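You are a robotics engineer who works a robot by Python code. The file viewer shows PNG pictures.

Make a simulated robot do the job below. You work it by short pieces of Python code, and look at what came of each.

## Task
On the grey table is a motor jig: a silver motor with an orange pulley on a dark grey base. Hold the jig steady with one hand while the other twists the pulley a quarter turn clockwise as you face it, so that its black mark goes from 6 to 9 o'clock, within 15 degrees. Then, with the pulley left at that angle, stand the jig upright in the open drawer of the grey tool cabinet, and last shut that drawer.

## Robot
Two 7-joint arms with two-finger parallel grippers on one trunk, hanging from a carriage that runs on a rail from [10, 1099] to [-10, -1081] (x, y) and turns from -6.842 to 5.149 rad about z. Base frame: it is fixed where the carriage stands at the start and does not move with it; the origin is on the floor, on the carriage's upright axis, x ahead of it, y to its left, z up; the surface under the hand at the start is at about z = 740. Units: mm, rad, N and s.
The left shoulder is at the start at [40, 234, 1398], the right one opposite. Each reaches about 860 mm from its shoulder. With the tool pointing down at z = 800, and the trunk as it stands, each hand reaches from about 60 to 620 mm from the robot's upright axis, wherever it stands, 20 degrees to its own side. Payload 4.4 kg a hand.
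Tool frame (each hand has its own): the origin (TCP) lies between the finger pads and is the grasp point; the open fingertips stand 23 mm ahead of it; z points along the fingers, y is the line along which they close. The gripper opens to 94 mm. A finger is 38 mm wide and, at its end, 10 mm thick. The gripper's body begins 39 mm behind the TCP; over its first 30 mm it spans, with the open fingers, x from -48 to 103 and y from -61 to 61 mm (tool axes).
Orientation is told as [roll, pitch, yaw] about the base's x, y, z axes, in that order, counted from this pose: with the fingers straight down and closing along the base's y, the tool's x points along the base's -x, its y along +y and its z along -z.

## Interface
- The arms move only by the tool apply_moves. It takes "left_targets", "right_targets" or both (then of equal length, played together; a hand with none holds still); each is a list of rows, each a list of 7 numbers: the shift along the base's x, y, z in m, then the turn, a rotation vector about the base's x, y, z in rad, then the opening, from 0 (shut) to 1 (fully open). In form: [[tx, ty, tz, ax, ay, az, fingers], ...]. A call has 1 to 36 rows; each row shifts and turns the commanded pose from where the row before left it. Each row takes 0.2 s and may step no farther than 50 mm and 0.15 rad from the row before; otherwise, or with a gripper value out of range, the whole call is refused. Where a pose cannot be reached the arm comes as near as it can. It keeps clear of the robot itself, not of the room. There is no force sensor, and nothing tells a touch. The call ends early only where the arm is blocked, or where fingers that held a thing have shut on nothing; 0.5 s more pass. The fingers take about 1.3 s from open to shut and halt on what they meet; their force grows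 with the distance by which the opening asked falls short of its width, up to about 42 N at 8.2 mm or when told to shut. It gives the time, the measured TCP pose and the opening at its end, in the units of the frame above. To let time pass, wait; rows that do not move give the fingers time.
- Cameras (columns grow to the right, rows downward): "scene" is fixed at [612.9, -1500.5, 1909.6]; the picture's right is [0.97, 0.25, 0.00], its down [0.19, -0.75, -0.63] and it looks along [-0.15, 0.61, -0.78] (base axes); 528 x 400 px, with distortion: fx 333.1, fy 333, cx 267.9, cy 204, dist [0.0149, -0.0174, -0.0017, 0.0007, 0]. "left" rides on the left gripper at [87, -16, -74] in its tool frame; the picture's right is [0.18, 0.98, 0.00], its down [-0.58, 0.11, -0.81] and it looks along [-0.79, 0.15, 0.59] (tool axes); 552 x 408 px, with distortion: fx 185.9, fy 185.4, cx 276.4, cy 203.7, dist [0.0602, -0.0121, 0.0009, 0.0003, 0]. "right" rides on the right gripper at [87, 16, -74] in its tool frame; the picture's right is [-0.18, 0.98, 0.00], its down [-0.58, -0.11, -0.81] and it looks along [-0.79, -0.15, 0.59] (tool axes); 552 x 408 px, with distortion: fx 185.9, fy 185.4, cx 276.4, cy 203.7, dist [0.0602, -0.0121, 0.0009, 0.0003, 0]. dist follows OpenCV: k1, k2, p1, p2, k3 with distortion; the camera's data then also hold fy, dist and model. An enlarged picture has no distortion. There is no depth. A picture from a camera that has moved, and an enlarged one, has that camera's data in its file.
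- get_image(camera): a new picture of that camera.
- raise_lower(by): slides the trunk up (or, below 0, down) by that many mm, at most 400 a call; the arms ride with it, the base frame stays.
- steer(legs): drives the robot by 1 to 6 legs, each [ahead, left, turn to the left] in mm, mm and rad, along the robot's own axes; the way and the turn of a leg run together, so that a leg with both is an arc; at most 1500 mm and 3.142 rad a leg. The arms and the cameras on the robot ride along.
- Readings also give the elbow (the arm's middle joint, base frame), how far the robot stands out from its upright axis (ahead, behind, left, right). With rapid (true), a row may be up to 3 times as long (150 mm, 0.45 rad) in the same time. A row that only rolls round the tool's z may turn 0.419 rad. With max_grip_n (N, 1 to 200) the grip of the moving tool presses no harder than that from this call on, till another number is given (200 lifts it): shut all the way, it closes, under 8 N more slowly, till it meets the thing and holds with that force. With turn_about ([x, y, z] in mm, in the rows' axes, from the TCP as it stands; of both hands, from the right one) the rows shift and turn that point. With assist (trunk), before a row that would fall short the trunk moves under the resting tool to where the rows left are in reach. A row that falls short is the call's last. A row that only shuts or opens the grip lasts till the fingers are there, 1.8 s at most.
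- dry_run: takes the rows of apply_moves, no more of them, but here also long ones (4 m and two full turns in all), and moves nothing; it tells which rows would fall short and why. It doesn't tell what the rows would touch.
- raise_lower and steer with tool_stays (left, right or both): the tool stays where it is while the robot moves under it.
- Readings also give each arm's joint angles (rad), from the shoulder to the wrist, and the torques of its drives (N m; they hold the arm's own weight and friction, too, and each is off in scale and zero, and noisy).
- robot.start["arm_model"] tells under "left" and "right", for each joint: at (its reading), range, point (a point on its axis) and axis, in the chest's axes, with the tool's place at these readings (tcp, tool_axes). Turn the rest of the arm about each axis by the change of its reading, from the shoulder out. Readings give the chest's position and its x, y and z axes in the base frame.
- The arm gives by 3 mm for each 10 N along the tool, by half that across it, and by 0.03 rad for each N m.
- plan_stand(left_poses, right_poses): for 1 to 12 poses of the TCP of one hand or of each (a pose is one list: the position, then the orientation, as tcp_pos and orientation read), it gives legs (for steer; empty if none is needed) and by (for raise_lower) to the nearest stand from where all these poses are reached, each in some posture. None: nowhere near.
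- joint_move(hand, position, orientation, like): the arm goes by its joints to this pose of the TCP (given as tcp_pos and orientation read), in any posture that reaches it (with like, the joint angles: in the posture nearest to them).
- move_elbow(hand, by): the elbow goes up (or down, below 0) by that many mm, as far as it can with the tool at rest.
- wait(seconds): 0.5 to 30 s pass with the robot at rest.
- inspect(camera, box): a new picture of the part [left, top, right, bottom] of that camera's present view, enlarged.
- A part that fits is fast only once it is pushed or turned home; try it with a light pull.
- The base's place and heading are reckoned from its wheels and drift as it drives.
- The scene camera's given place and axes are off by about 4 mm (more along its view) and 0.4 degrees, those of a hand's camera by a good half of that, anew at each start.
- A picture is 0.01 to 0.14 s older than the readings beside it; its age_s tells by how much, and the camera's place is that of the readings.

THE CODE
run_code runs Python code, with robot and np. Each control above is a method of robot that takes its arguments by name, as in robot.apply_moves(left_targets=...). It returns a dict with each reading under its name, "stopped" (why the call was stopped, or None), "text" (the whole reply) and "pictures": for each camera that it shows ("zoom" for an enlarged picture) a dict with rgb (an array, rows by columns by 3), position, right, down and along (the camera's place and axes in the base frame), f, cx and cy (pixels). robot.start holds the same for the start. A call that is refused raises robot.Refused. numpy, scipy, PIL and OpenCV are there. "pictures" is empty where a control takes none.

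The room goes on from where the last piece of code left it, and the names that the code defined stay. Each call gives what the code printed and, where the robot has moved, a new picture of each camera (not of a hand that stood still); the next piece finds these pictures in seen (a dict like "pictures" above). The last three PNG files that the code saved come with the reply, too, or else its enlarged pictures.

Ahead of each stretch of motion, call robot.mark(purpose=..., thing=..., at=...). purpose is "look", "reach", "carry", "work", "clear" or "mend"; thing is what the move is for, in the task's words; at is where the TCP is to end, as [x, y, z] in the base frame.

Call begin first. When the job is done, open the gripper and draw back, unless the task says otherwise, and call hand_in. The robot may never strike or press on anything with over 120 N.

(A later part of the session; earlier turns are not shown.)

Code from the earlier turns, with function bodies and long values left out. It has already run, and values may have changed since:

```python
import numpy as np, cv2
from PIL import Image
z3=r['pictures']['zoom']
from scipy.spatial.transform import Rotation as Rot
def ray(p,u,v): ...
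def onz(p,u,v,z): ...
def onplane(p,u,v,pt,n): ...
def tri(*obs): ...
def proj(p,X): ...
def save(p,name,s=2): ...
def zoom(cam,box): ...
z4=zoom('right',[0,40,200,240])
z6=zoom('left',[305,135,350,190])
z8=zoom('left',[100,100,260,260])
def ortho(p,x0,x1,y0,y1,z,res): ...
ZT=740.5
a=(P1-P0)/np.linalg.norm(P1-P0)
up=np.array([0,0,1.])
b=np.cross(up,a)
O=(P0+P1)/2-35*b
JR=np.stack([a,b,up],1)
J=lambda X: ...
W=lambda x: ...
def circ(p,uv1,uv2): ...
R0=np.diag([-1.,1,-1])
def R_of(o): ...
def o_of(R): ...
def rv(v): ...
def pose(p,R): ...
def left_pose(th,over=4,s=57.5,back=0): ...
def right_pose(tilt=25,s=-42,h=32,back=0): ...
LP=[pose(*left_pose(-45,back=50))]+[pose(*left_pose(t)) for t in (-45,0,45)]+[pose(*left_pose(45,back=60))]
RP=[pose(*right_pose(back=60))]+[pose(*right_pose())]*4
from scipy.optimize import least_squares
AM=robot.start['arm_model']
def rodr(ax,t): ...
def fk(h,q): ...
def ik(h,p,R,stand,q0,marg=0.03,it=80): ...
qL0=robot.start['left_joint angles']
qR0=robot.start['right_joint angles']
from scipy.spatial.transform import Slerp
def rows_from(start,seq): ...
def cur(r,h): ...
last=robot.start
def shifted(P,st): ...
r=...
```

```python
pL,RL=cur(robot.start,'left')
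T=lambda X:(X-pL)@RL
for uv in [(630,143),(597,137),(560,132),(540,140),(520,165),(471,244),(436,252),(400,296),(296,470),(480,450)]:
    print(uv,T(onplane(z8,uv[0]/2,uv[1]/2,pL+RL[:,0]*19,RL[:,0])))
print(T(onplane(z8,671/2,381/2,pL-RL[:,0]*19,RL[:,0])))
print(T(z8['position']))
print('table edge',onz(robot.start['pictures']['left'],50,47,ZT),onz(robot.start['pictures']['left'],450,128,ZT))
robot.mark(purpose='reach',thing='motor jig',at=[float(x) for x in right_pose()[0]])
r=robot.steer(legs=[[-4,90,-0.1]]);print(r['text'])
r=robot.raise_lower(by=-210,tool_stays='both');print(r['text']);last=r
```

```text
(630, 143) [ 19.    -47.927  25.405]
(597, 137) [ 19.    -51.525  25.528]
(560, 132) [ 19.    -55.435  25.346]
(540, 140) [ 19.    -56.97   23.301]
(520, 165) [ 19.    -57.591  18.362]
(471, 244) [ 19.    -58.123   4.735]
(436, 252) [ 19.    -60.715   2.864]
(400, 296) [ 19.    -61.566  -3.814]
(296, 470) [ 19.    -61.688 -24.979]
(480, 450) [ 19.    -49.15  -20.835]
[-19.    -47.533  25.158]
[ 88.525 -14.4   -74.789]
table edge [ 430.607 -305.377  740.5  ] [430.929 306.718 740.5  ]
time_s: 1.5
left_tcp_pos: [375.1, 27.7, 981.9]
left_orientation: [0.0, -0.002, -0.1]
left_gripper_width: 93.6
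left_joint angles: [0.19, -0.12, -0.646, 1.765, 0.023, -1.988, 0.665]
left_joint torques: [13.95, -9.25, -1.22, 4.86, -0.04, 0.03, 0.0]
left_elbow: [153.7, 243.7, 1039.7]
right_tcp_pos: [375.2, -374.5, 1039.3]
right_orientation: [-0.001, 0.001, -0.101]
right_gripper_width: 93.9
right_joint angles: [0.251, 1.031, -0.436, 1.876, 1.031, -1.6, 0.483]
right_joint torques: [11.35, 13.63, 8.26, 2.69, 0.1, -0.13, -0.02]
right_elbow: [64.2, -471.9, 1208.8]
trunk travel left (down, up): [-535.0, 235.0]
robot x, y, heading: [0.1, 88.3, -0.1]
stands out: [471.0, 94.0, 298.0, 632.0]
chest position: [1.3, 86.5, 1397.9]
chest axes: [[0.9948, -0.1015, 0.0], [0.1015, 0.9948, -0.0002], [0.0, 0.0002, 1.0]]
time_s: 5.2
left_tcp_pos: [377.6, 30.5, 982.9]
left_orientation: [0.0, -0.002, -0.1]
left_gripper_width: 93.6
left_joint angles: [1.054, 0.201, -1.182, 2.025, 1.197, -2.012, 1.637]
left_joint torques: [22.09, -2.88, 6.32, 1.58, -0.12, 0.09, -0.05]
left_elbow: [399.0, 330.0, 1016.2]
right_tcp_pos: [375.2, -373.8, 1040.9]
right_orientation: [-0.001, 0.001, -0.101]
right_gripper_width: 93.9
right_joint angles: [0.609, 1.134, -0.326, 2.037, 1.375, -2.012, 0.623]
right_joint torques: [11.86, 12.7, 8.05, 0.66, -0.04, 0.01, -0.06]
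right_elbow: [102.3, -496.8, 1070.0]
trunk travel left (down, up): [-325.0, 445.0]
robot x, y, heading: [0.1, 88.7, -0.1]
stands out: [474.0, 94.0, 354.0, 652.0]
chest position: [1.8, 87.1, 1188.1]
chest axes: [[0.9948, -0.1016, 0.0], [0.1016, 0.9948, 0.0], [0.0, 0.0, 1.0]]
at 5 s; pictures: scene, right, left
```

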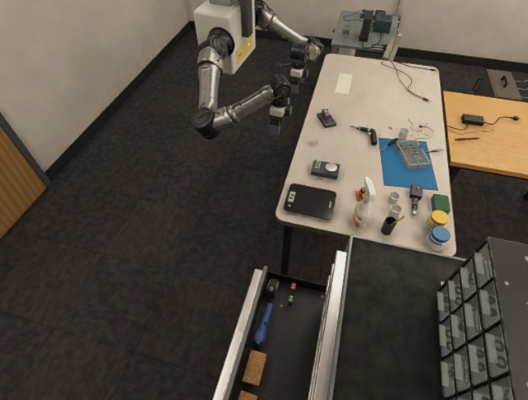

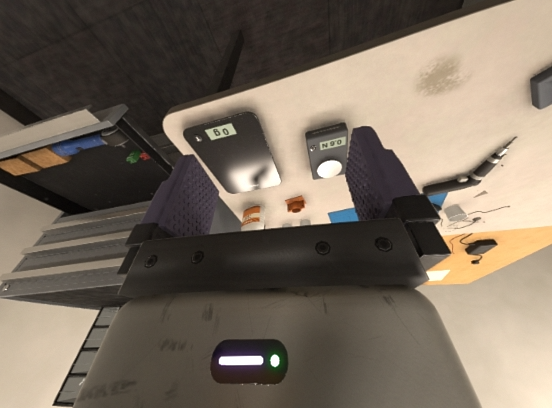

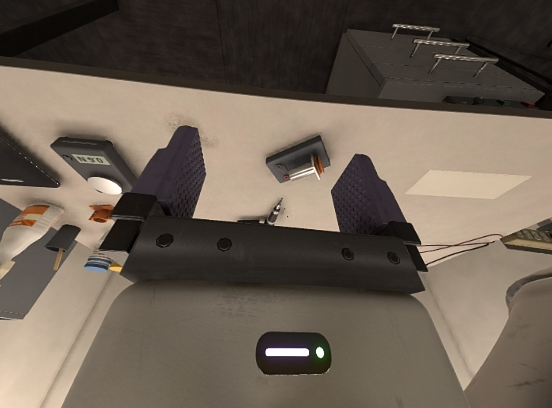

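```python
zB=zoom('left',[255,120,345,195])
zBr=zoom('right',[0,80,180,310])
def ease(n):
    t=np.arange(1,n+1)/n;return 0.5*t+0.5*(3*t**2-2*t**3)
def line(P,Q,n,g0,g1,lift=0):
    sl=Slerp([0,1],Rot.from_matrix([P[1],Q[1]]))
    return [(P[0]+(Q[0]-P[0])*t+up*lift*4*t*(1-t),sl(min(t,1)).as_matrix(),g0+(g1-g0)*t) for t in ease(n)]
cmd={'left':cur(last,'left'),'right':cur(last,'right')}
def go(left=None,right=None,dry=False,**kw):
    global last
    k={}
    if left:k['left_targets']=rows_from(cmd['left'],left)
    if right:k['right_targets']=rows_from(cmd['right'],right)
    if dry:
        r=robot.dry_run(**k);print(r['text']);return 'every row is in reach' in r['text']
    r=robot.apply_moves(**k,**kw);last=r
    if left:cmd['left']=left[-1][:2]
    if right:cmd['right']=right[-1][:2]
    print(r['text']);return r
L=line(cmd['left'],left_pose(-42,back=50),22,1,42/94,lift=15)
Rr=line(cmd['right'],right_pose(back=65),22,1,1,lift=20)
if go(L,Rr,dry=True):
    robot.mark(purpose='reach',thing='motor jig',at=[float(x) for x in right_pose()[0]])
    go(L,Rr)
print(cmd)
```

```text
every row is in reach
time_s: 10.0
left_tcp_pos: [557.8, 163.3, 831.8]
left_orientation: [-0.736, 0.002, -1.007]
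left_gripper_width: 43.3
left_joint angles: [0.99, 0.391, -1.129, 1.051, 1.71, -1.714, -0.323]
left_joint torques: [28.28, 1.87, 5.53, 2.92, 0.52, -0.1, 0.01]
left_elbow: [382.0, 398.9, 1001.2]
right_tcp_pos: [585.9, 31.3, 830.3]
right_orientation: [0.004, -0.439, 2.135]
right_gripper_width: 93.9
right_joint angles: [1.026, 0.091, -1.089, 0.92, 1.335, -1.529, -1.55]
right_joint torques: [21.86, -0.59, 6.35, 3.91, 0.49, -0.13, 0.0]
right_elbow: [341.3, -191.3, 1004.9]
left joints allow a turn about the tool's z of: [2.618, -3.316]
right joints allow a turn about the tool's z of: [4.712, -1.396]
trunk travel left (down, up): [-325.0, 445.0]
robot x, y, heading: [0.1, 88.7, -0.1]
stands out: [695.0, 94.0, 433.0, 325.0]
chest position: [1.5, 87.9, 1187.3]
chest axes: [[0.9948, -0.1016, -0.0001], [0.1016, 0.9948, 0.0], [0.0001, 0.0, 1.0]]
{'left': (array([558.373, 165.209, 832.777]), array([[-0.536,  0.627, -0.565],
       [ 0.844,  0.398, -0.359],
       [ 0.   , -0.669, -0.743]])), 'right': (array([587.415,  33.264, 831.41 ]), array([[ 0.486, -0.844, -0.226],
       [-0.765, -0.536,  0.357],
       [-0.423, -0.   , -0.906]]))}
at 10 s; pictures: scene, right, left, 027_zoom.png, 028_zoom.png
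```

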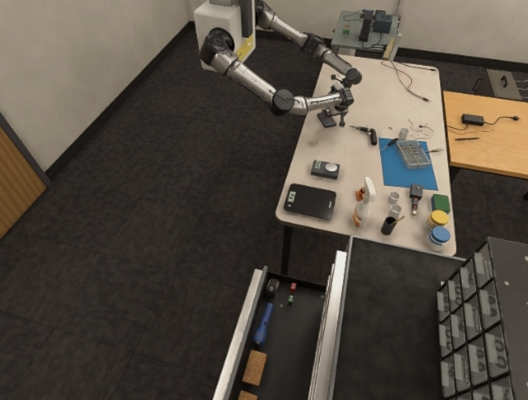

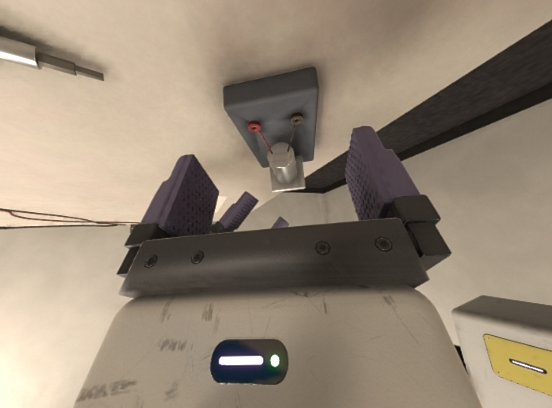

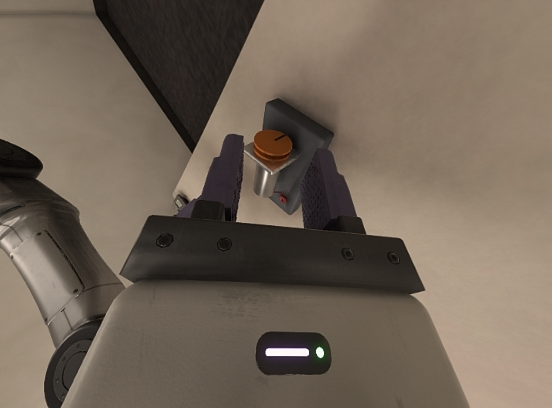

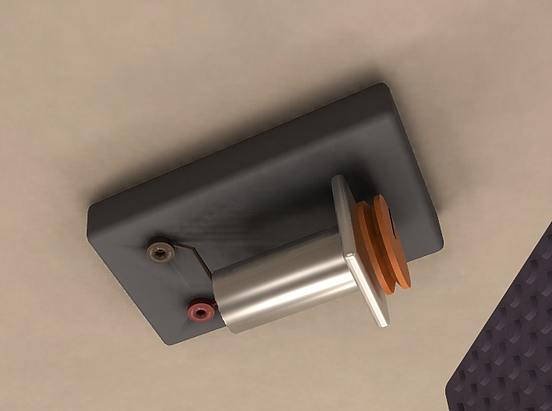

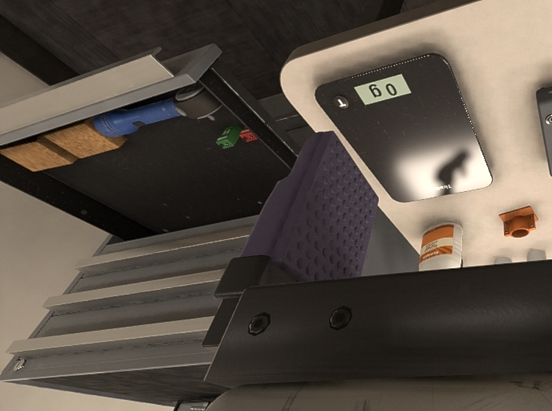

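```python
def boxl(x0,x1,y0,y1,z0,z1):
    c=np.array([[x,y,z] for x in(x0,x1) for y in(y0,y1) for z in(z0,z1)],float)
    return [c[[i,j]] for i in range(8) for j in range(i+1,8) if bin(i^j).count('1')==1]
def ring(x,r,zc=41):
    t=np.linspace(0,2*np.pi,60);return np.stack([0*t+x,r*np.cos(t),zc+r*np.sin(t)],1)
MODEL=boxl(-60,60,-35,35,0,18)+boxl(32,36,-19,19,18,60)+[ring(47,17),ring(39,17),ring(-19,11.5)]
def overlay(p,name,Of=None,Rf=None,s=2,model=None):
    Of=O if Of is None else Of;Rf=JR if Rf is None else Rf
    im=cv2.resize(np.asarray(p['rgb']).astype(np.uint8),None,fx=s,fy=s,interpolation=cv2.INTER_CUBIC)
    for l in (model or MODEL):
        uv=(proj(p,Of+l@Rf.T)+0.5)*s-0.5
        cv2.polylines(im,[np.round(uv*16).astype(np.int32)],False,(0,255,0),1,cv2.LINE_AA,4)
    Image.fromarray(im).save(name)
zl=zoom('left',[215,85,345,215]);zr=zoom('right',[210,55,335,200])
overlay(zl,'a.png');overlay(zr,'b.png');overlay(zB,'c.png')
```

```text
at 10 s; pictures: a.png, b.png, c.png
```

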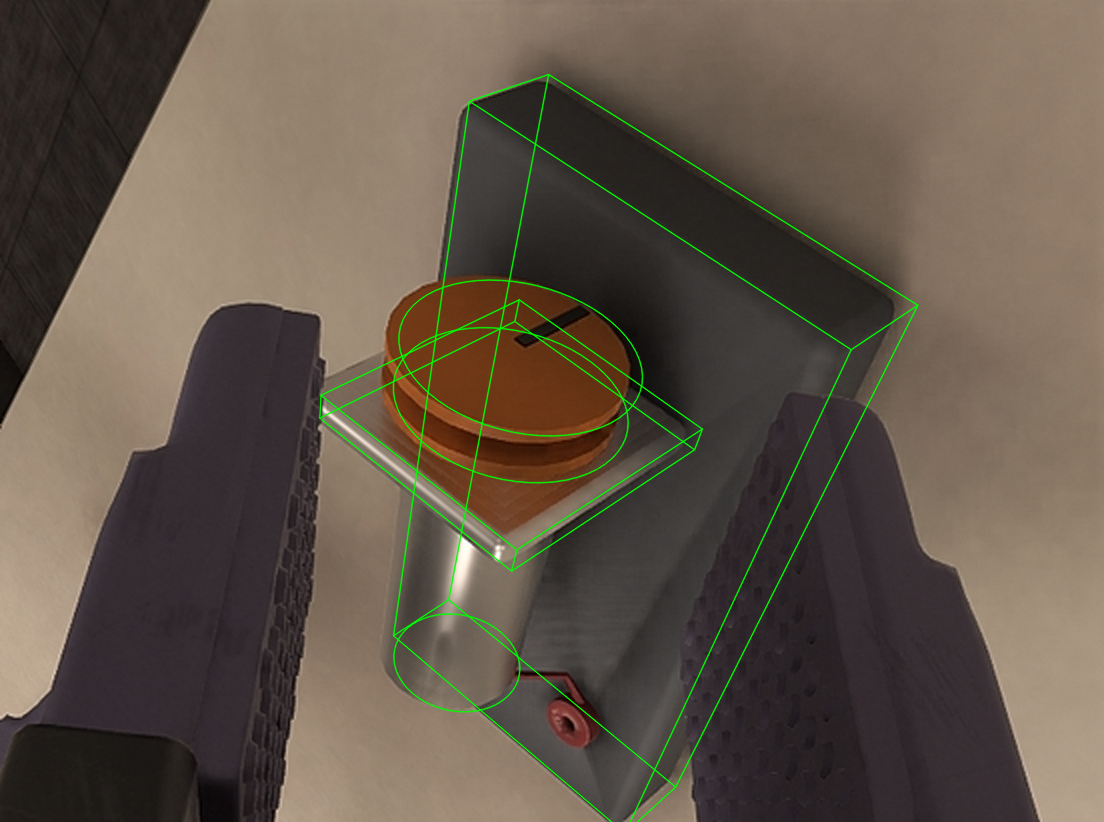

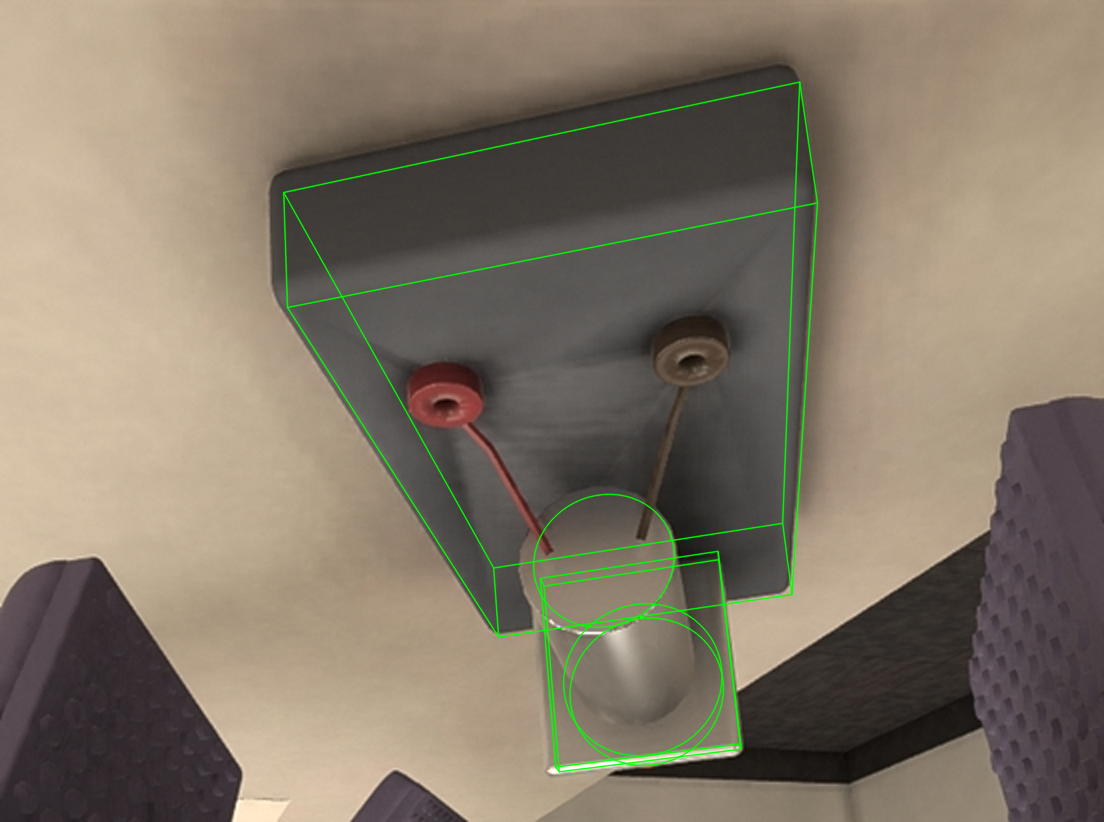

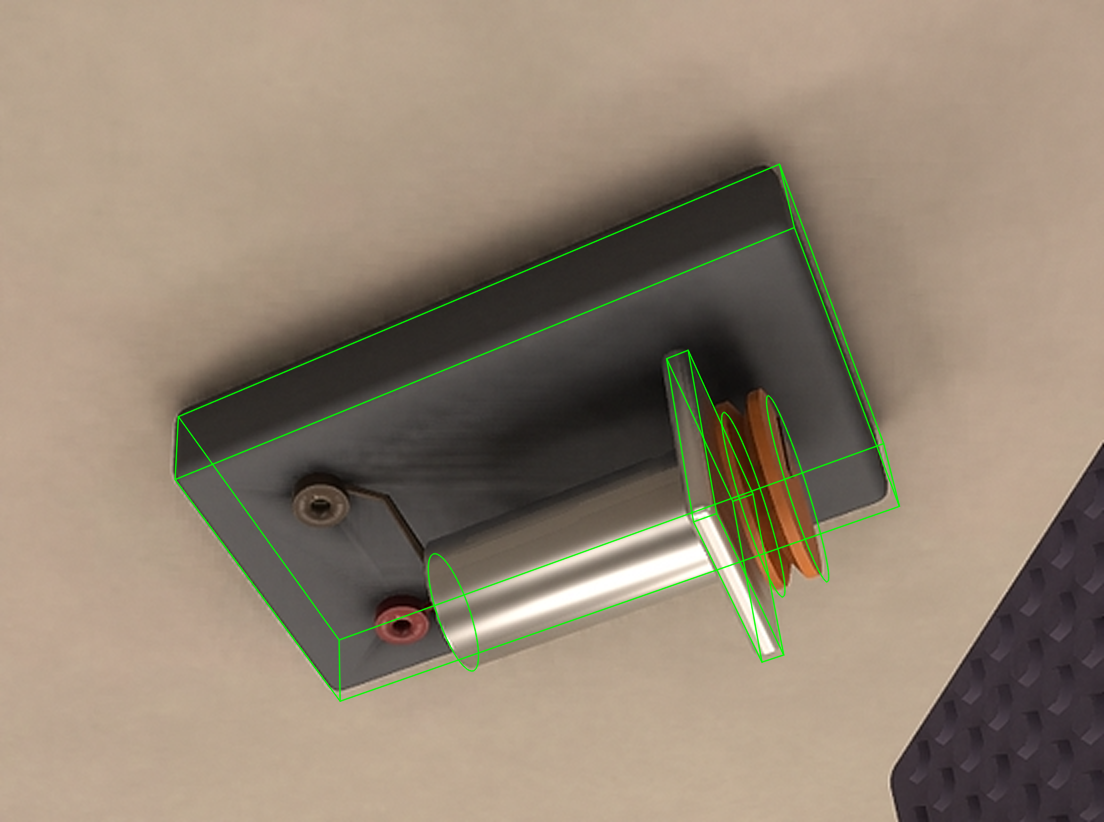

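```python
G=right_pose(s=-41,h=32.5)
Rr=line(cmd['right'],G,7,1,1)+[(G[0],G[1],1),(G[0],G[1],0.80),(G[0],G[1],0.0)]
robot.mark(purpose='reach',thing='motor jig',at=[float(x) for x in G[0]])
go(right=Rr)
zl=zoom('left',[215,85,345,215]);zr=zoom('right',[150,80,420,260])
overlay(zl,'a.png');overlay(zr,'b.png')
```

```text
time_s: 13.0
left_tcp_pos: [557.8, 163.4, 831.7]
left_orientation: [-0.735, 0.0, -1.006]
left_gripper_width: 43.3
left_joint angles: [0.99, 0.391, -1.129, 1.052, 1.71, -1.712, -0.319]
left_joint torques: [28.74, 2.09, 5.39, 2.34, 0.58, -0.11, 0.04]
left_elbow: [382.2, 403.4, 1003.1]
right_tcp_pos: [571.7, 57.2, 772.6]
right_orientation: [0.004, -0.437, 2.133]
right_gripper_width: 70.0
right_joint angles: [0.958, 0.024, -1.114, 0.822, 1.286, -1.435, -1.593]
right_joint torques: [21.95, -1.47, 5.59, 3.71, 0.42, 0.03, 0.04]
right_elbow: [332.2, -162.6, 980.7]
right joints allow a turn about the tool's z of: [4.712, -1.396]
trunk travel left (down, up): [-325.0, 445.0]
robot x, y, heading: [0.1, 88.7, -0.1]
stands out: [695.0, 94.0, 434.0, 304.0]
chest position: [1.6, 87.9, 1187.2]
chest axes: [[0.9948, -0.1016, 0.0], [0.1016, 0.9948, 0.0], [0.0, 0.0, 1.0]]
at 13 s; pictures: scene, right, a.png, b.png
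```

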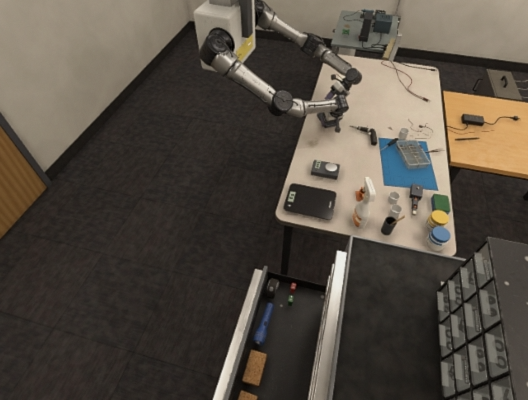

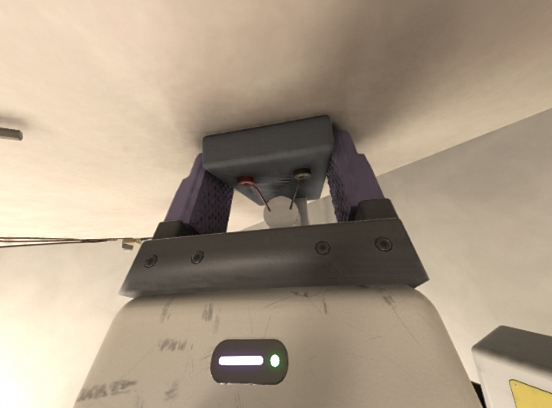

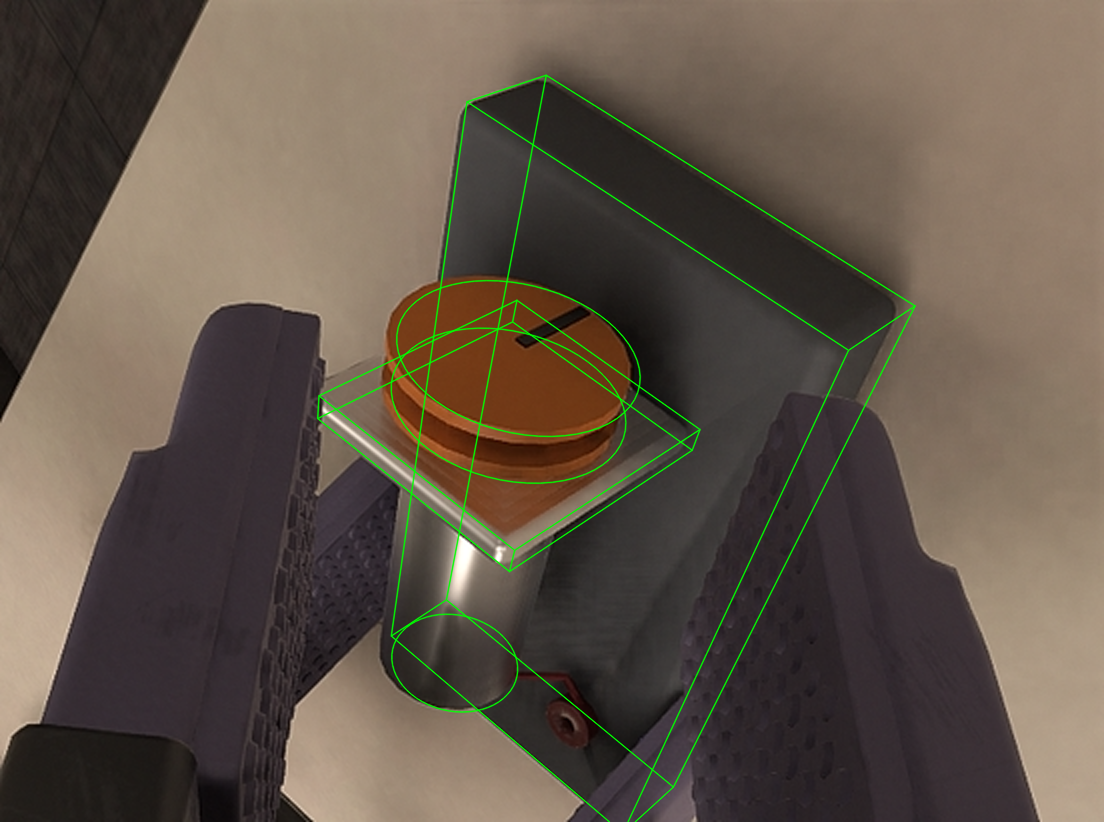

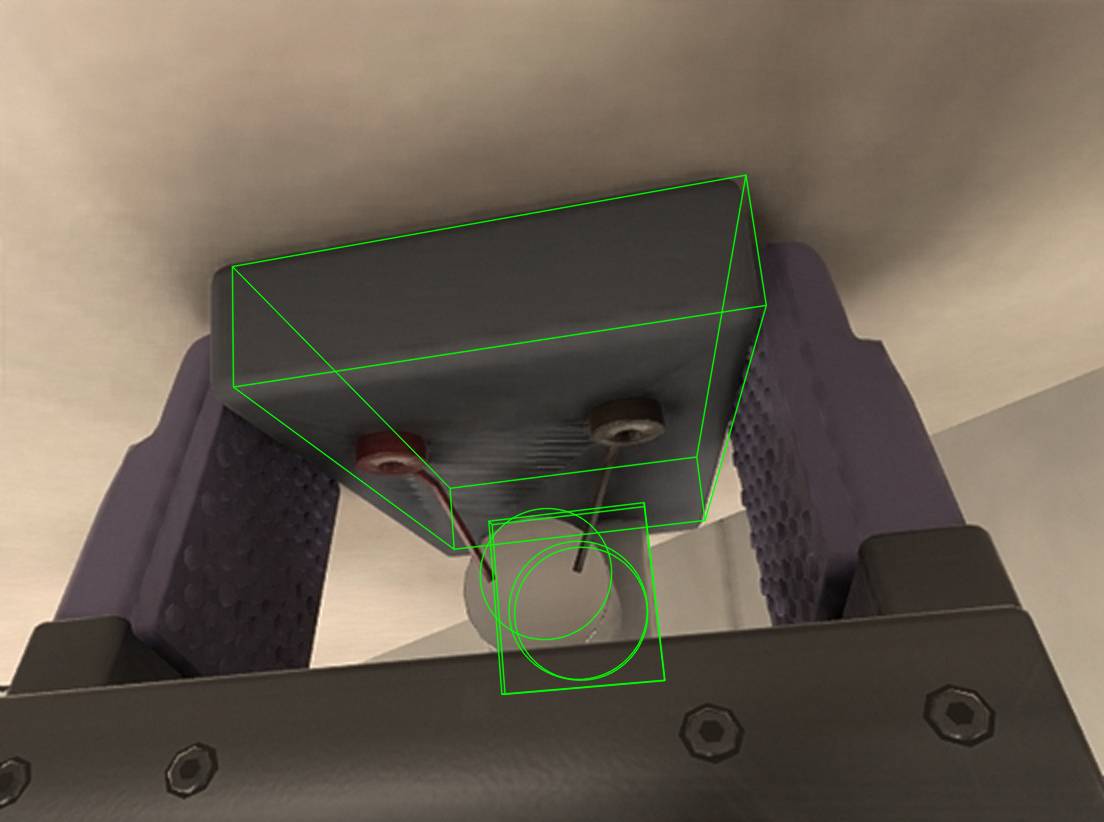

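```python
s0=robot.start['pictures']['left']
def camR(p): 
    M=np.stack([p['right'],p['down'],p['along']],1);u,_,v=np.linalg.svd(M);return u@v
RcL=RL.T@camR(s0)   # camera axes in tool frame
print(RcL.T)
pl,Rl=cur(last,'left');print((Rl.T@camR(zl)).T,(zl['position']-pl)@Rl)
def intool(p,pos=(87,-16,-74),Rc=None):
    Rc=RcL if Rc is None else Rc
    q=dict(p);q['position']=np.array(pos,float);q['right'],q['down'],q['along']=Rc.T;return q
h=lambda u,v:((u+.5)/2-.5,(v+.5)/2-.5)
obs=[(z8,h(630,143),19,-1,93.6),(z8,h(671,381),-19,-1,93.6),(z6,h(962,282),19,1,93.6),(zl,h(319,315),19,-1,43.3),(zl,h(786,393),19,1,43.3),(zB,h(890,775),-19,1,93.6)]
def res(x):
    return np.concatenate([proj(intool(p,x[:3]),[X,s*(w/2+x[3]),23])[0]-uv for p,uv,X,s,w in obs])
f=least_squares(res,[87,-16,-74,0.5]);print(f.x,f.fun);CL=f.x[:3]
zp=zoom('left',[247,122,299,168]);save(zp,'a.png')
```

```text
[[ 0.184  0.983  0.   ]
 [-0.582  0.109 -0.806]
 [-0.792  0.148  0.592]]
[[ 0.186  0.983 -0.001]
 [-0.583  0.109 -0.805]
 [-0.791  0.15   0.593]] [ 89.193 -16.869 -73.989]
[ 86.682 -15.812 -74.676   1.528] [ 0.985 -0.033  0.     1.666 -0.725 -1.189 -0.982 -0.054  3.61  -0.522
 -1.347  1.611]
at 13 s; pictures: a.png
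```

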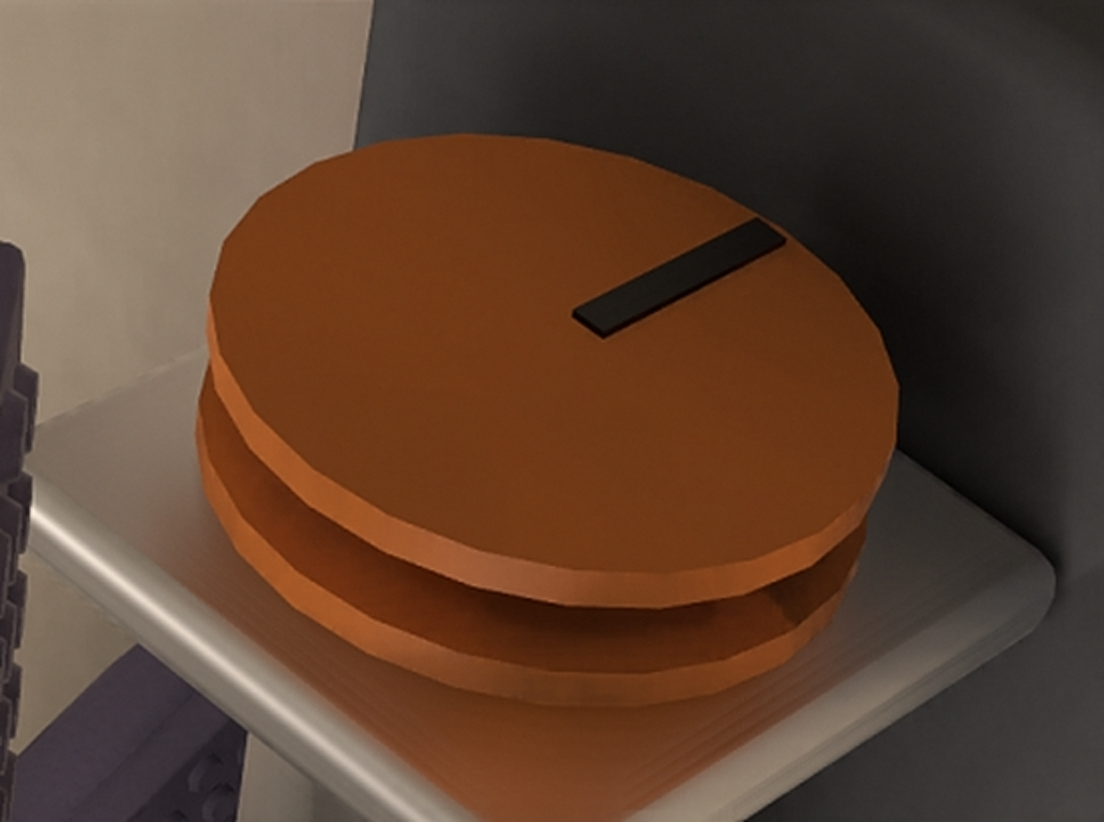

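```python
rim=[(462,133),(390,141),(316,162),(262,198),(224,242),(210,298),(220,355),(255,415),(314,472),(390,517),(475,550),(570,570),(665,573),(748,562),(815,533),(866,496),(893,445),(899,388),(879,331),(837,274),(710,186),(630,156),(545,138)]
def fitrim(p,rim,r=17,C0=None,Rj=None):
    Rj=JR if Rj is None else Rj
    def nn(x): n=Rj@np.array([1,x[3],x[4]]);return n/np.linalg.norm(n)
    def res(x): return [np.linalg.norm(onplane(p,*h(*uv),x[:3],nn(x))-x[:3])-r for uv in rim]
    f=least_squares(res,np.r_[W([47,0,41]) if C0 is None else C0,0,0]);return f.x[:3],nn(f.x),np.std(f.fun)
C,n,e=fitrim(zp,rim);print(J(C),n@JR,e)
m1=onplane(zp,*h(588,321),C+n*.4,n);m2=onplane(zp,*h(771,227),C+n*.4,n);d=(m2-m1)@JR;print(d,np.degrees(np.arctan2(-d[1],-d[2])))
Ct=RcL@camR(zp).T@(C-zp['position'])+CL;print('in tool',Ct,'-> by cmd',J(cmd['left'][0]+cmd['left'][1]@Ct),'by reading',J(pl+Rl@Ct))
print('reading',J(pl),'cmd',J(cmd['left'][0]),'from cam',J(zp['position']-camR(zp)@RcL.T@np.array([87,-16,-74])))
# cross-check of scale by triangulation of the face centre
uvc=proj(zp,C)[0]
print(J(tri((zp,*uvc),(z6,*h(693,520)),(zB,*h(792,482)))[0]))
```

```text
[47.459  0.952 41.925] [1.    0.    0.006] 0.04105216554100815
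[  0.082  -0.063 -14.035] 0.25648384598419316
in tool [-11.57   -0.074  66.376] -> by cmd [45.93  -1.701 42.999] by reading [44.737 -0.144 42.01 ]
reading [ 56.279 -44.717  91.2  ] cmd [ 57.5   -46.17   92.277] from cam [ 58.595 -44.159  91.56 ]
[46.667  1.484 41.225]
at 13 s; pictures: none, as the robot has not moved
```

```python
def sil(p,uv1,uv2):
    o,d1=ray(p,*h(*uv1));_,d2=ray(p,*h(*uv2));n=np.cross(d1,d2);n/=np.linalg.norm(n);return n@JR,(o-C)@n
for nm,p,u1,u2 in [('b top',zl,(459,125),(438,278)),('b top',zp,(373,2),(354,148)),('-b bottom',zl,(896,318),(858,397)),('front bottom',zl,(555,84),(885,288))]:
    n_,d_=sil(p,u1,u2);print(nm,n_,d_)
n_,d_=sil(zp,(373,2),(354,148))
if n_[2]<0:n_,d_=-n_,-d_
for Wd in (35,36):
  for r_ in (2,3,4):
    print(Wd,r_,(d_-r_-n_[1]*(Wd-r_)-n_[0]*(-20))/n_[2]+r_)
```

```text
b top [-0.002  0.764  0.646] 11.152916923296587
b top [-0.008  0.761  0.649] 11.080573216210048
-b bottom [-0.009  0.954  0.299] -45.40844067069521
front bottom [-0.879 -0.005  0.476] -30.736227892282894
35 2 -22.96744697557956
35 3 -22.33580749981155
35 4 -21.704168024043543
36 2 -24.140837180359448
36 3 -23.509197704591433
36 4 -22.877558228823425
at 13 s; pictures: none, as the robot has not moved
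```

```python
Cc=cmd['left'][0]+cmd['left'][1]@Ct   # pulley face centre in commanded frame
def lp(th,off=(-11,0,19.5)):
    R=left_pose(th)[1];return Cc-R@np.array(off,float),R
L=line(cmd['left'],lp(-41),8,37/94,37/94)
if go(L,dry=True):
    robot.mark(purpose='reach',thing='orange pulley',at=[float(x) for x in lp(-41)[0]])
    go(L)
zl2=zoom('left',[215,110,345,230]);save(zl2,'a.png')
zs=zoom('scene',[295,70,375,140]);save(zs,'b.png')
```

```text
every row is in reach
time_s: 15.1
left_tcp_pos: [531.4, 147.3, 796.5]
left_orientation: [-0.719, -0.002, -1.007]
left_gripper_width: 37.3
left_joint angles: [0.92, 0.386, -1.145, 1.114, 1.663, -1.635, -0.293]
left_joint torques: [26.99, 1.73, 5.67, 2.53, 0.56, -0.05, -0.01]
left_elbow: [366.9, 401.3, 982.5]
right_tcp_pos: [571.7, 57.1, 772.6]
right_orientation: [0.004, -0.437, 2.133]
right_gripper_width: 70.0
right_joint angles: [0.958, 0.024, -1.114, 0.822, 1.286, -1.435, -1.593]
right_joint torques: [22.42, -1.35, 5.26, 3.65, 0.42, -0.27, 0.03]
right_elbow: [332.2, -162.6, 980.7]
left joints allow a turn about the tool's z of: [2.618, -3.316]
trunk travel left (down, up): [-325.0, 445.0]
robot x, y, heading: [0.1, 88.7, -0.1]
stands out: [676.0, 94.0, 432.0, 304.0]
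chest position: [1.5, 87.9, 1187.2]
chest axes: [[0.9948, -0.1016, 0.0], [0.1016, 0.9948, 0.0], [0.0, 0.0, 1.0]]
at 15 s; pictures: scene, left, a.png, b.png
```

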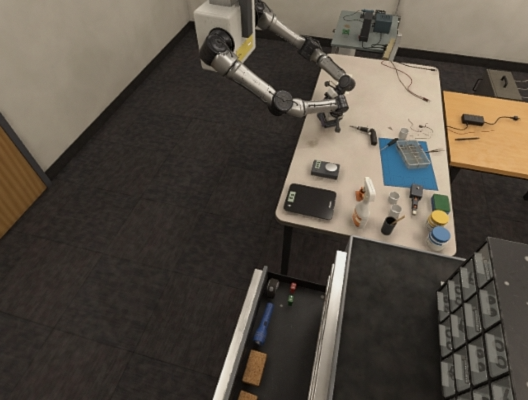

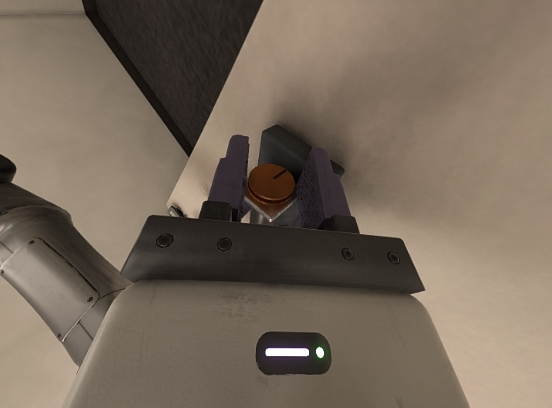

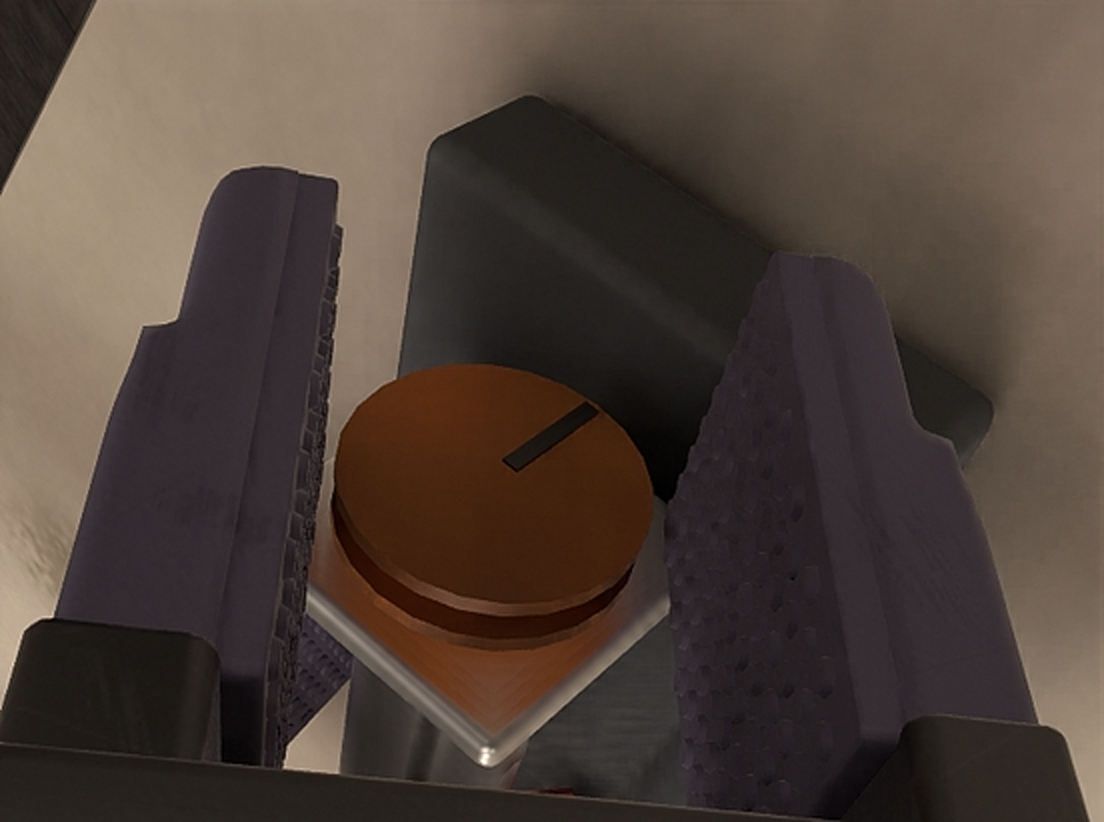

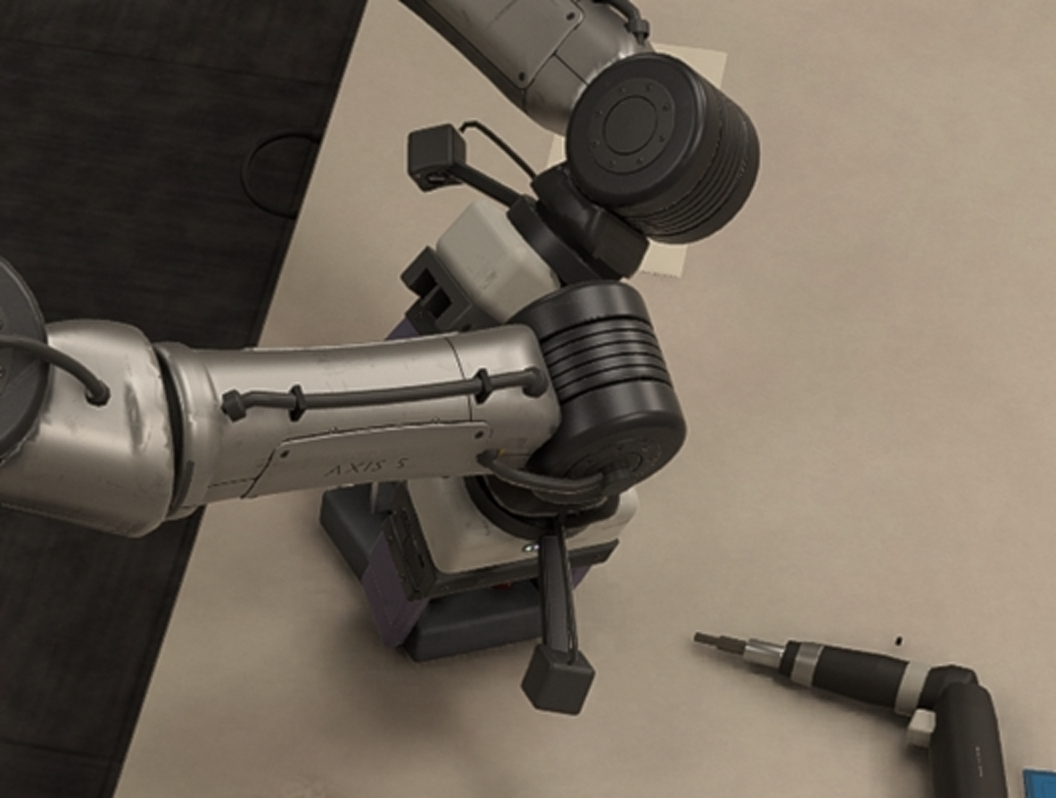

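```python
rim2=[(470,364),(420,369),(380,387),(350,417),(335,460),(341,500),(380,556),(440,591),(520,604),(590,590),(635,556),(654,508),(645,465),(612,418),(570,389),(520,370)]
C2,n2,e=fitrim(zl2,rim2);print(J(C2),n2@JR,e,'tool',RcL@camR(zl2).T@(C2-zl2['position'])+CL)
tw=[(*lp(-41+89*t),0.0) for t in ease(20)]
go(tw,dry=True)
```

```text
[47.769  0.579 43.203] [ 1.    -0.003  0.001] 0.07529014983898502 tool [-11.047  -0.897  19.401]
every row is in reach
at 15 s; pictures: scene
```

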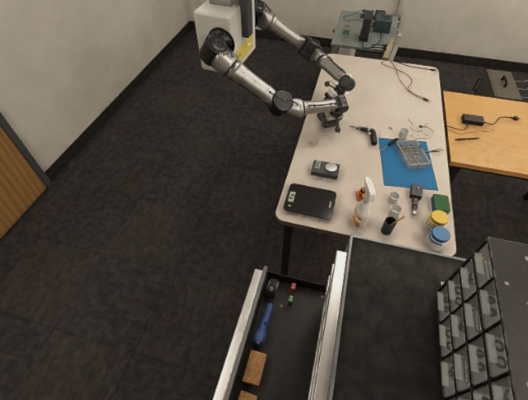

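```python
Cc=cmd['left'][0]+cmd['left'][1]@np.array([-11,-0.7,19.45])
robot.mark(purpose='work',thing='orange pulley',at=[float(x) for x in lp(48)[0]])
r=go([(*lp(-41),37/94),(*lp(-41),0.0),(*lp(-41),0.0)])
zg=zoom('left',[215,110,345,230]);save(zg,'a.png')
if 29<r['left_gripper_width']<36 and not r['stopped']:
    tw=[(*lp(-41+89*t),0.0) for t in ease(20)]
    go(tw)
    zl3=zoom('left',[215,110,345,230]);save(zl3,'b.png')
```

```text
time_s: 16.2
left_tcp_pos: [529.8, 144.9, 796.5]
left_orientation: [-0.717, -0.002, -1.005]
left_gripper_width: 33.1
left_joint angles: [0.92, 0.386, -1.145, 1.115, 1.663, -1.634, -0.291]
left_joint torques: [27.97, 0.98, 5.47, 3.03, 0.78, -0.15, 0.0]
left_elbow: [367.0, 400.5, 981.6]
right_tcp_pos: [571.6, 57.1, 772.6]
right_orientation: [0.004, -0.437, 2.133]
right_gripper_width: 70.0
right_joint angles: [0.958, 0.024, -1.114, 0.822, 1.286, -1.435, -1.593]
right_joint torques: [21.77, -1.0, 5.78, 3.62, 0.47, -0.04, 0.01]
right_elbow: [332.2, -162.6, 980.7]
left joints allow a turn about the tool's z of: [2.618, -3.316]
trunk travel left (down, up): [-325.0, 445.0]
robot x, y, heading: [0.1, 88.7, -0.1]
stands out: [675.0, 94.0, 432.0, 304.0]
chest position: [1.5, 87.9, 1187.2]
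chest axes: [[0.9948, -0.1016, 0.0], [0.1016, 0.9948, 0.0], [0.0, 0.0, 1.0]]
time_s: 20.6
left_tcp_pos: [508.1, 131.3, 796.0]
left_orientation: [0.824, 0.001, -1.004]
left_gripper_width: 33.1
left_joint angles: [1.04, 0.339, -1.733, 1.703, 0.33, -1.798, 0.579]
left_joint torques: [25.09, -1.65, 6.12, 1.63, -1.14, -0.59, -0.08]
left_elbow: [385.5, 377.2, 999.7]
right_tcp_pos: [571.8, 57.1, 772.9]
right_orientation: [-0.009, -0.439, 2.142]
right_gripper_width: 70.0
right_joint angles: [0.955, 0.028, -1.112, 0.829, 1.285, -1.428, -1.597]
right_joint torques: [21.69, -0.16, 6.06, 3.52, 0.29, -0.06, 0.2]
right_elbow: [331.1, -163.2, 982.3]
left joints allow a turn about the tool's z of: [4.189, -3.491]
trunk travel left (down, up): [-325.0, 445.0]
robot x, y, heading: [0.1, 88.7, -0.1]
stands out: [675.0, 94.0, 395.0, 304.0]
chest position: [1.4, 87.8, 1187.5]
chest axes: [[0.9948, -0.1016, -0.0001], [0.1016, 0.9948, -0.0001], [0.0001, 0.0, 1.0]]
at 21 s; pictures: scene, left, a.png, b.png
```

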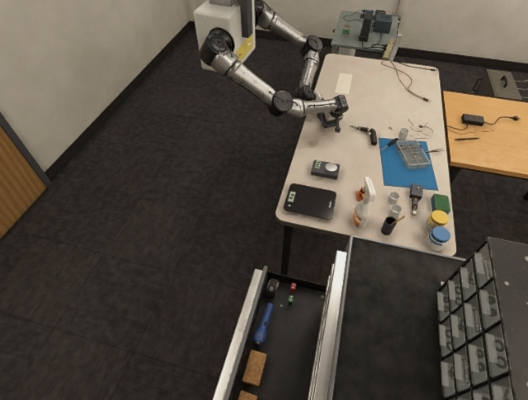

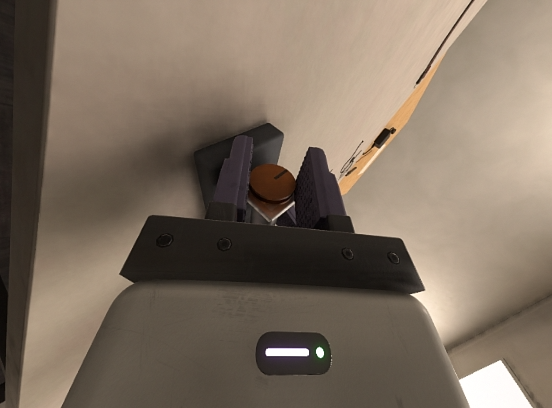

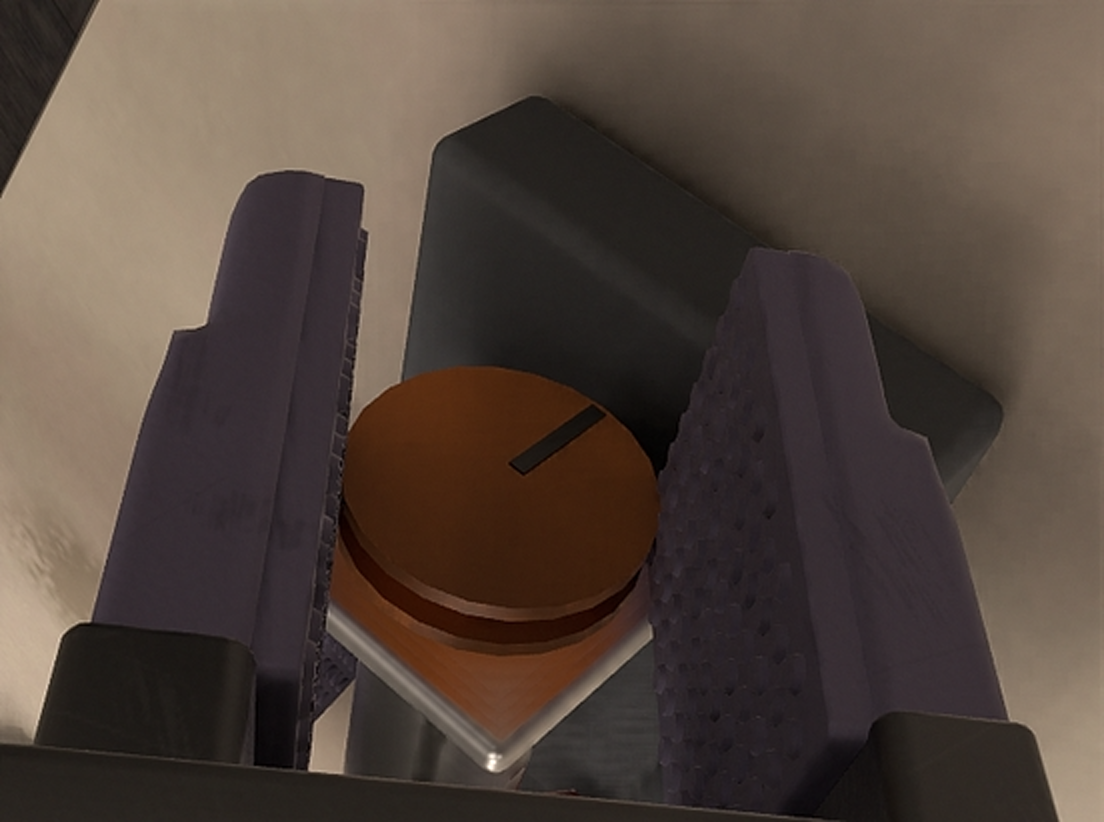

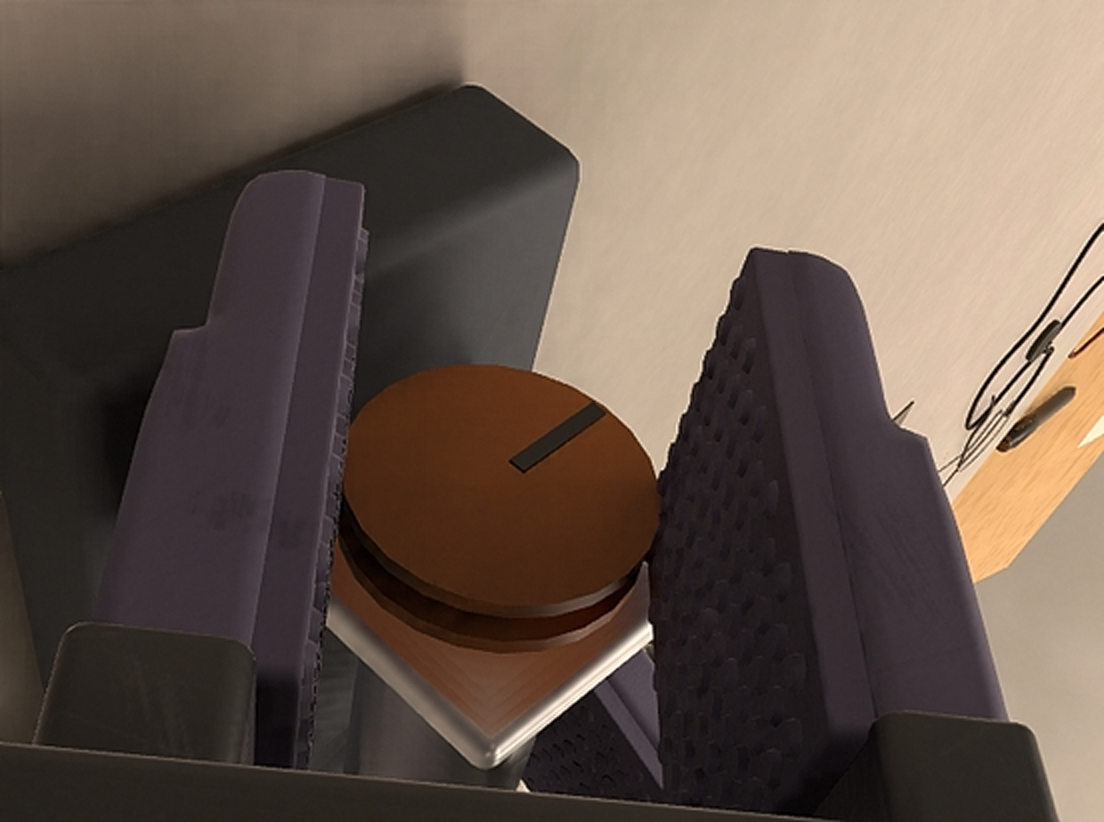

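```python
def ang(p,u1,u2,s):
    d=(onplane(p,*h(*u2),W([s,0,0]),a)-onplane(p,*h(*u1),W([s,0,0]),a))@JR;return np.degrees(np.arctan2(-d[1],-d[2]))
print('mark',ang(zl3,(517,465),(600,407),47.4),'base edge',ang(zl3,(10,268),(460,87),59))
robot.mark(purpose='clear',thing='orange pulley',at=[float(x) for x in lp(48,(-14,0,70))[0]])
P1=lp(48,(-11,-0.7,19.5))
r=go([(*P1,0.0),(*P1,38/94)])
if r['left_gripper_width']>36:
    go([(*lp(48,(-11,-0.4,23)),38/94),(*lp(48,(-11,0,32)),38/94),(*lp(47,(-13,0,48)),45/94),(*lp(44,(-20,0,70)),55/94)])
    zl4=zoom('left',[215,85,345,215]);overlay(zl4,'a.png')
```

```text
mark 88.55392462545001 base edge 90.28238807538929
time_s: 21.7
left_tcp_pos: [508.4, 131.6, 797.0]
left_orientation: [0.839, 0.003, -1.002]
left_gripper_width: 37.8
left_joint angles: [1.042, 0.335, -1.738, 1.703, 0.321, -1.808, 0.581]
left_joint torques: [20.8, -1.64, 4.92, 1.86, -0.35, -0.1, 0.09]
left_elbow: [382.9, 379.3, 1000.7]
right_tcp_pos: [571.7, 57.6, 772.5]
right_orientation: [0.004, -0.438, 2.134]
right_gripper_width: 70.0
right_joint angles: [0.958, 0.023, -1.114, 0.819, 1.286, -1.435, -1.597]
right_joint torques: [22.32, -0.51, 5.96, 3.49, 0.23, 0.17, 0.07]
right_elbow: [331.2, -161.3, 984.1]
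left joints allow a turn about the tool's z of: [4.189, -3.491]
trunk travel left (down, up): [-325.0, 445.0]
robot x, y, heading: [0.1, 88.7, -0.1]
stands out: [676.0, 94.0, 395.0, 303.0]
chest position: [1.6, 88.0, 1187.5]
chest axes: [[0.9948, -0.1016, 0.0001], [0.1016, 0.9948, 0.0001], [-0.0001, -0.0001, 1.0]]
time_s: 23.1
left_tcp_pos: [474.8, 121.4, 832.8]
left_orientation: [0.77, 0.002, -1.004]
left_gripper_width: 54.9
left_joint angles: [1.047, 0.349, -1.677, 1.861, 0.393, -1.923, 0.59]
left_joint torques: [22.95, -1.75, 6.32, 2.13, -0.66, -0.22, -0.04]
left_elbow: [386.9, 380.9, 1005.2]
right_tcp_pos: [572.0, 57.1, 772.6]
right_orientation: [0.004, -0.438, 2.132]
right_gripper_width: 70.0
right_joint angles: [0.958, 0.023, -1.114, 0.819, 1.286, -1.433, -1.595]
right_joint torques: [21.78, -1.5, 5.52, 2.97, 0.57, -0.18, 0.08]
right_elbow: [331.2, -161.3, 984.1]
left joints allow a turn about the tool's z of: [4.189, -3.491]
trunk travel left (down, up): [-325.0, 445.0]
robot x, y, heading: [0.1, 88.7, -0.1]
stands out: [676.0, 94.0, 394.0, 303.0]
chest position: [1.5, 87.9, 1187.4]
chest axes: [[0.9948, -0.1016, 0.0], [0.1016, 0.9948, 0.0], [0.0, 0.0, 1.0]]
at 23 s; pictures: scene, left, a.png
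```

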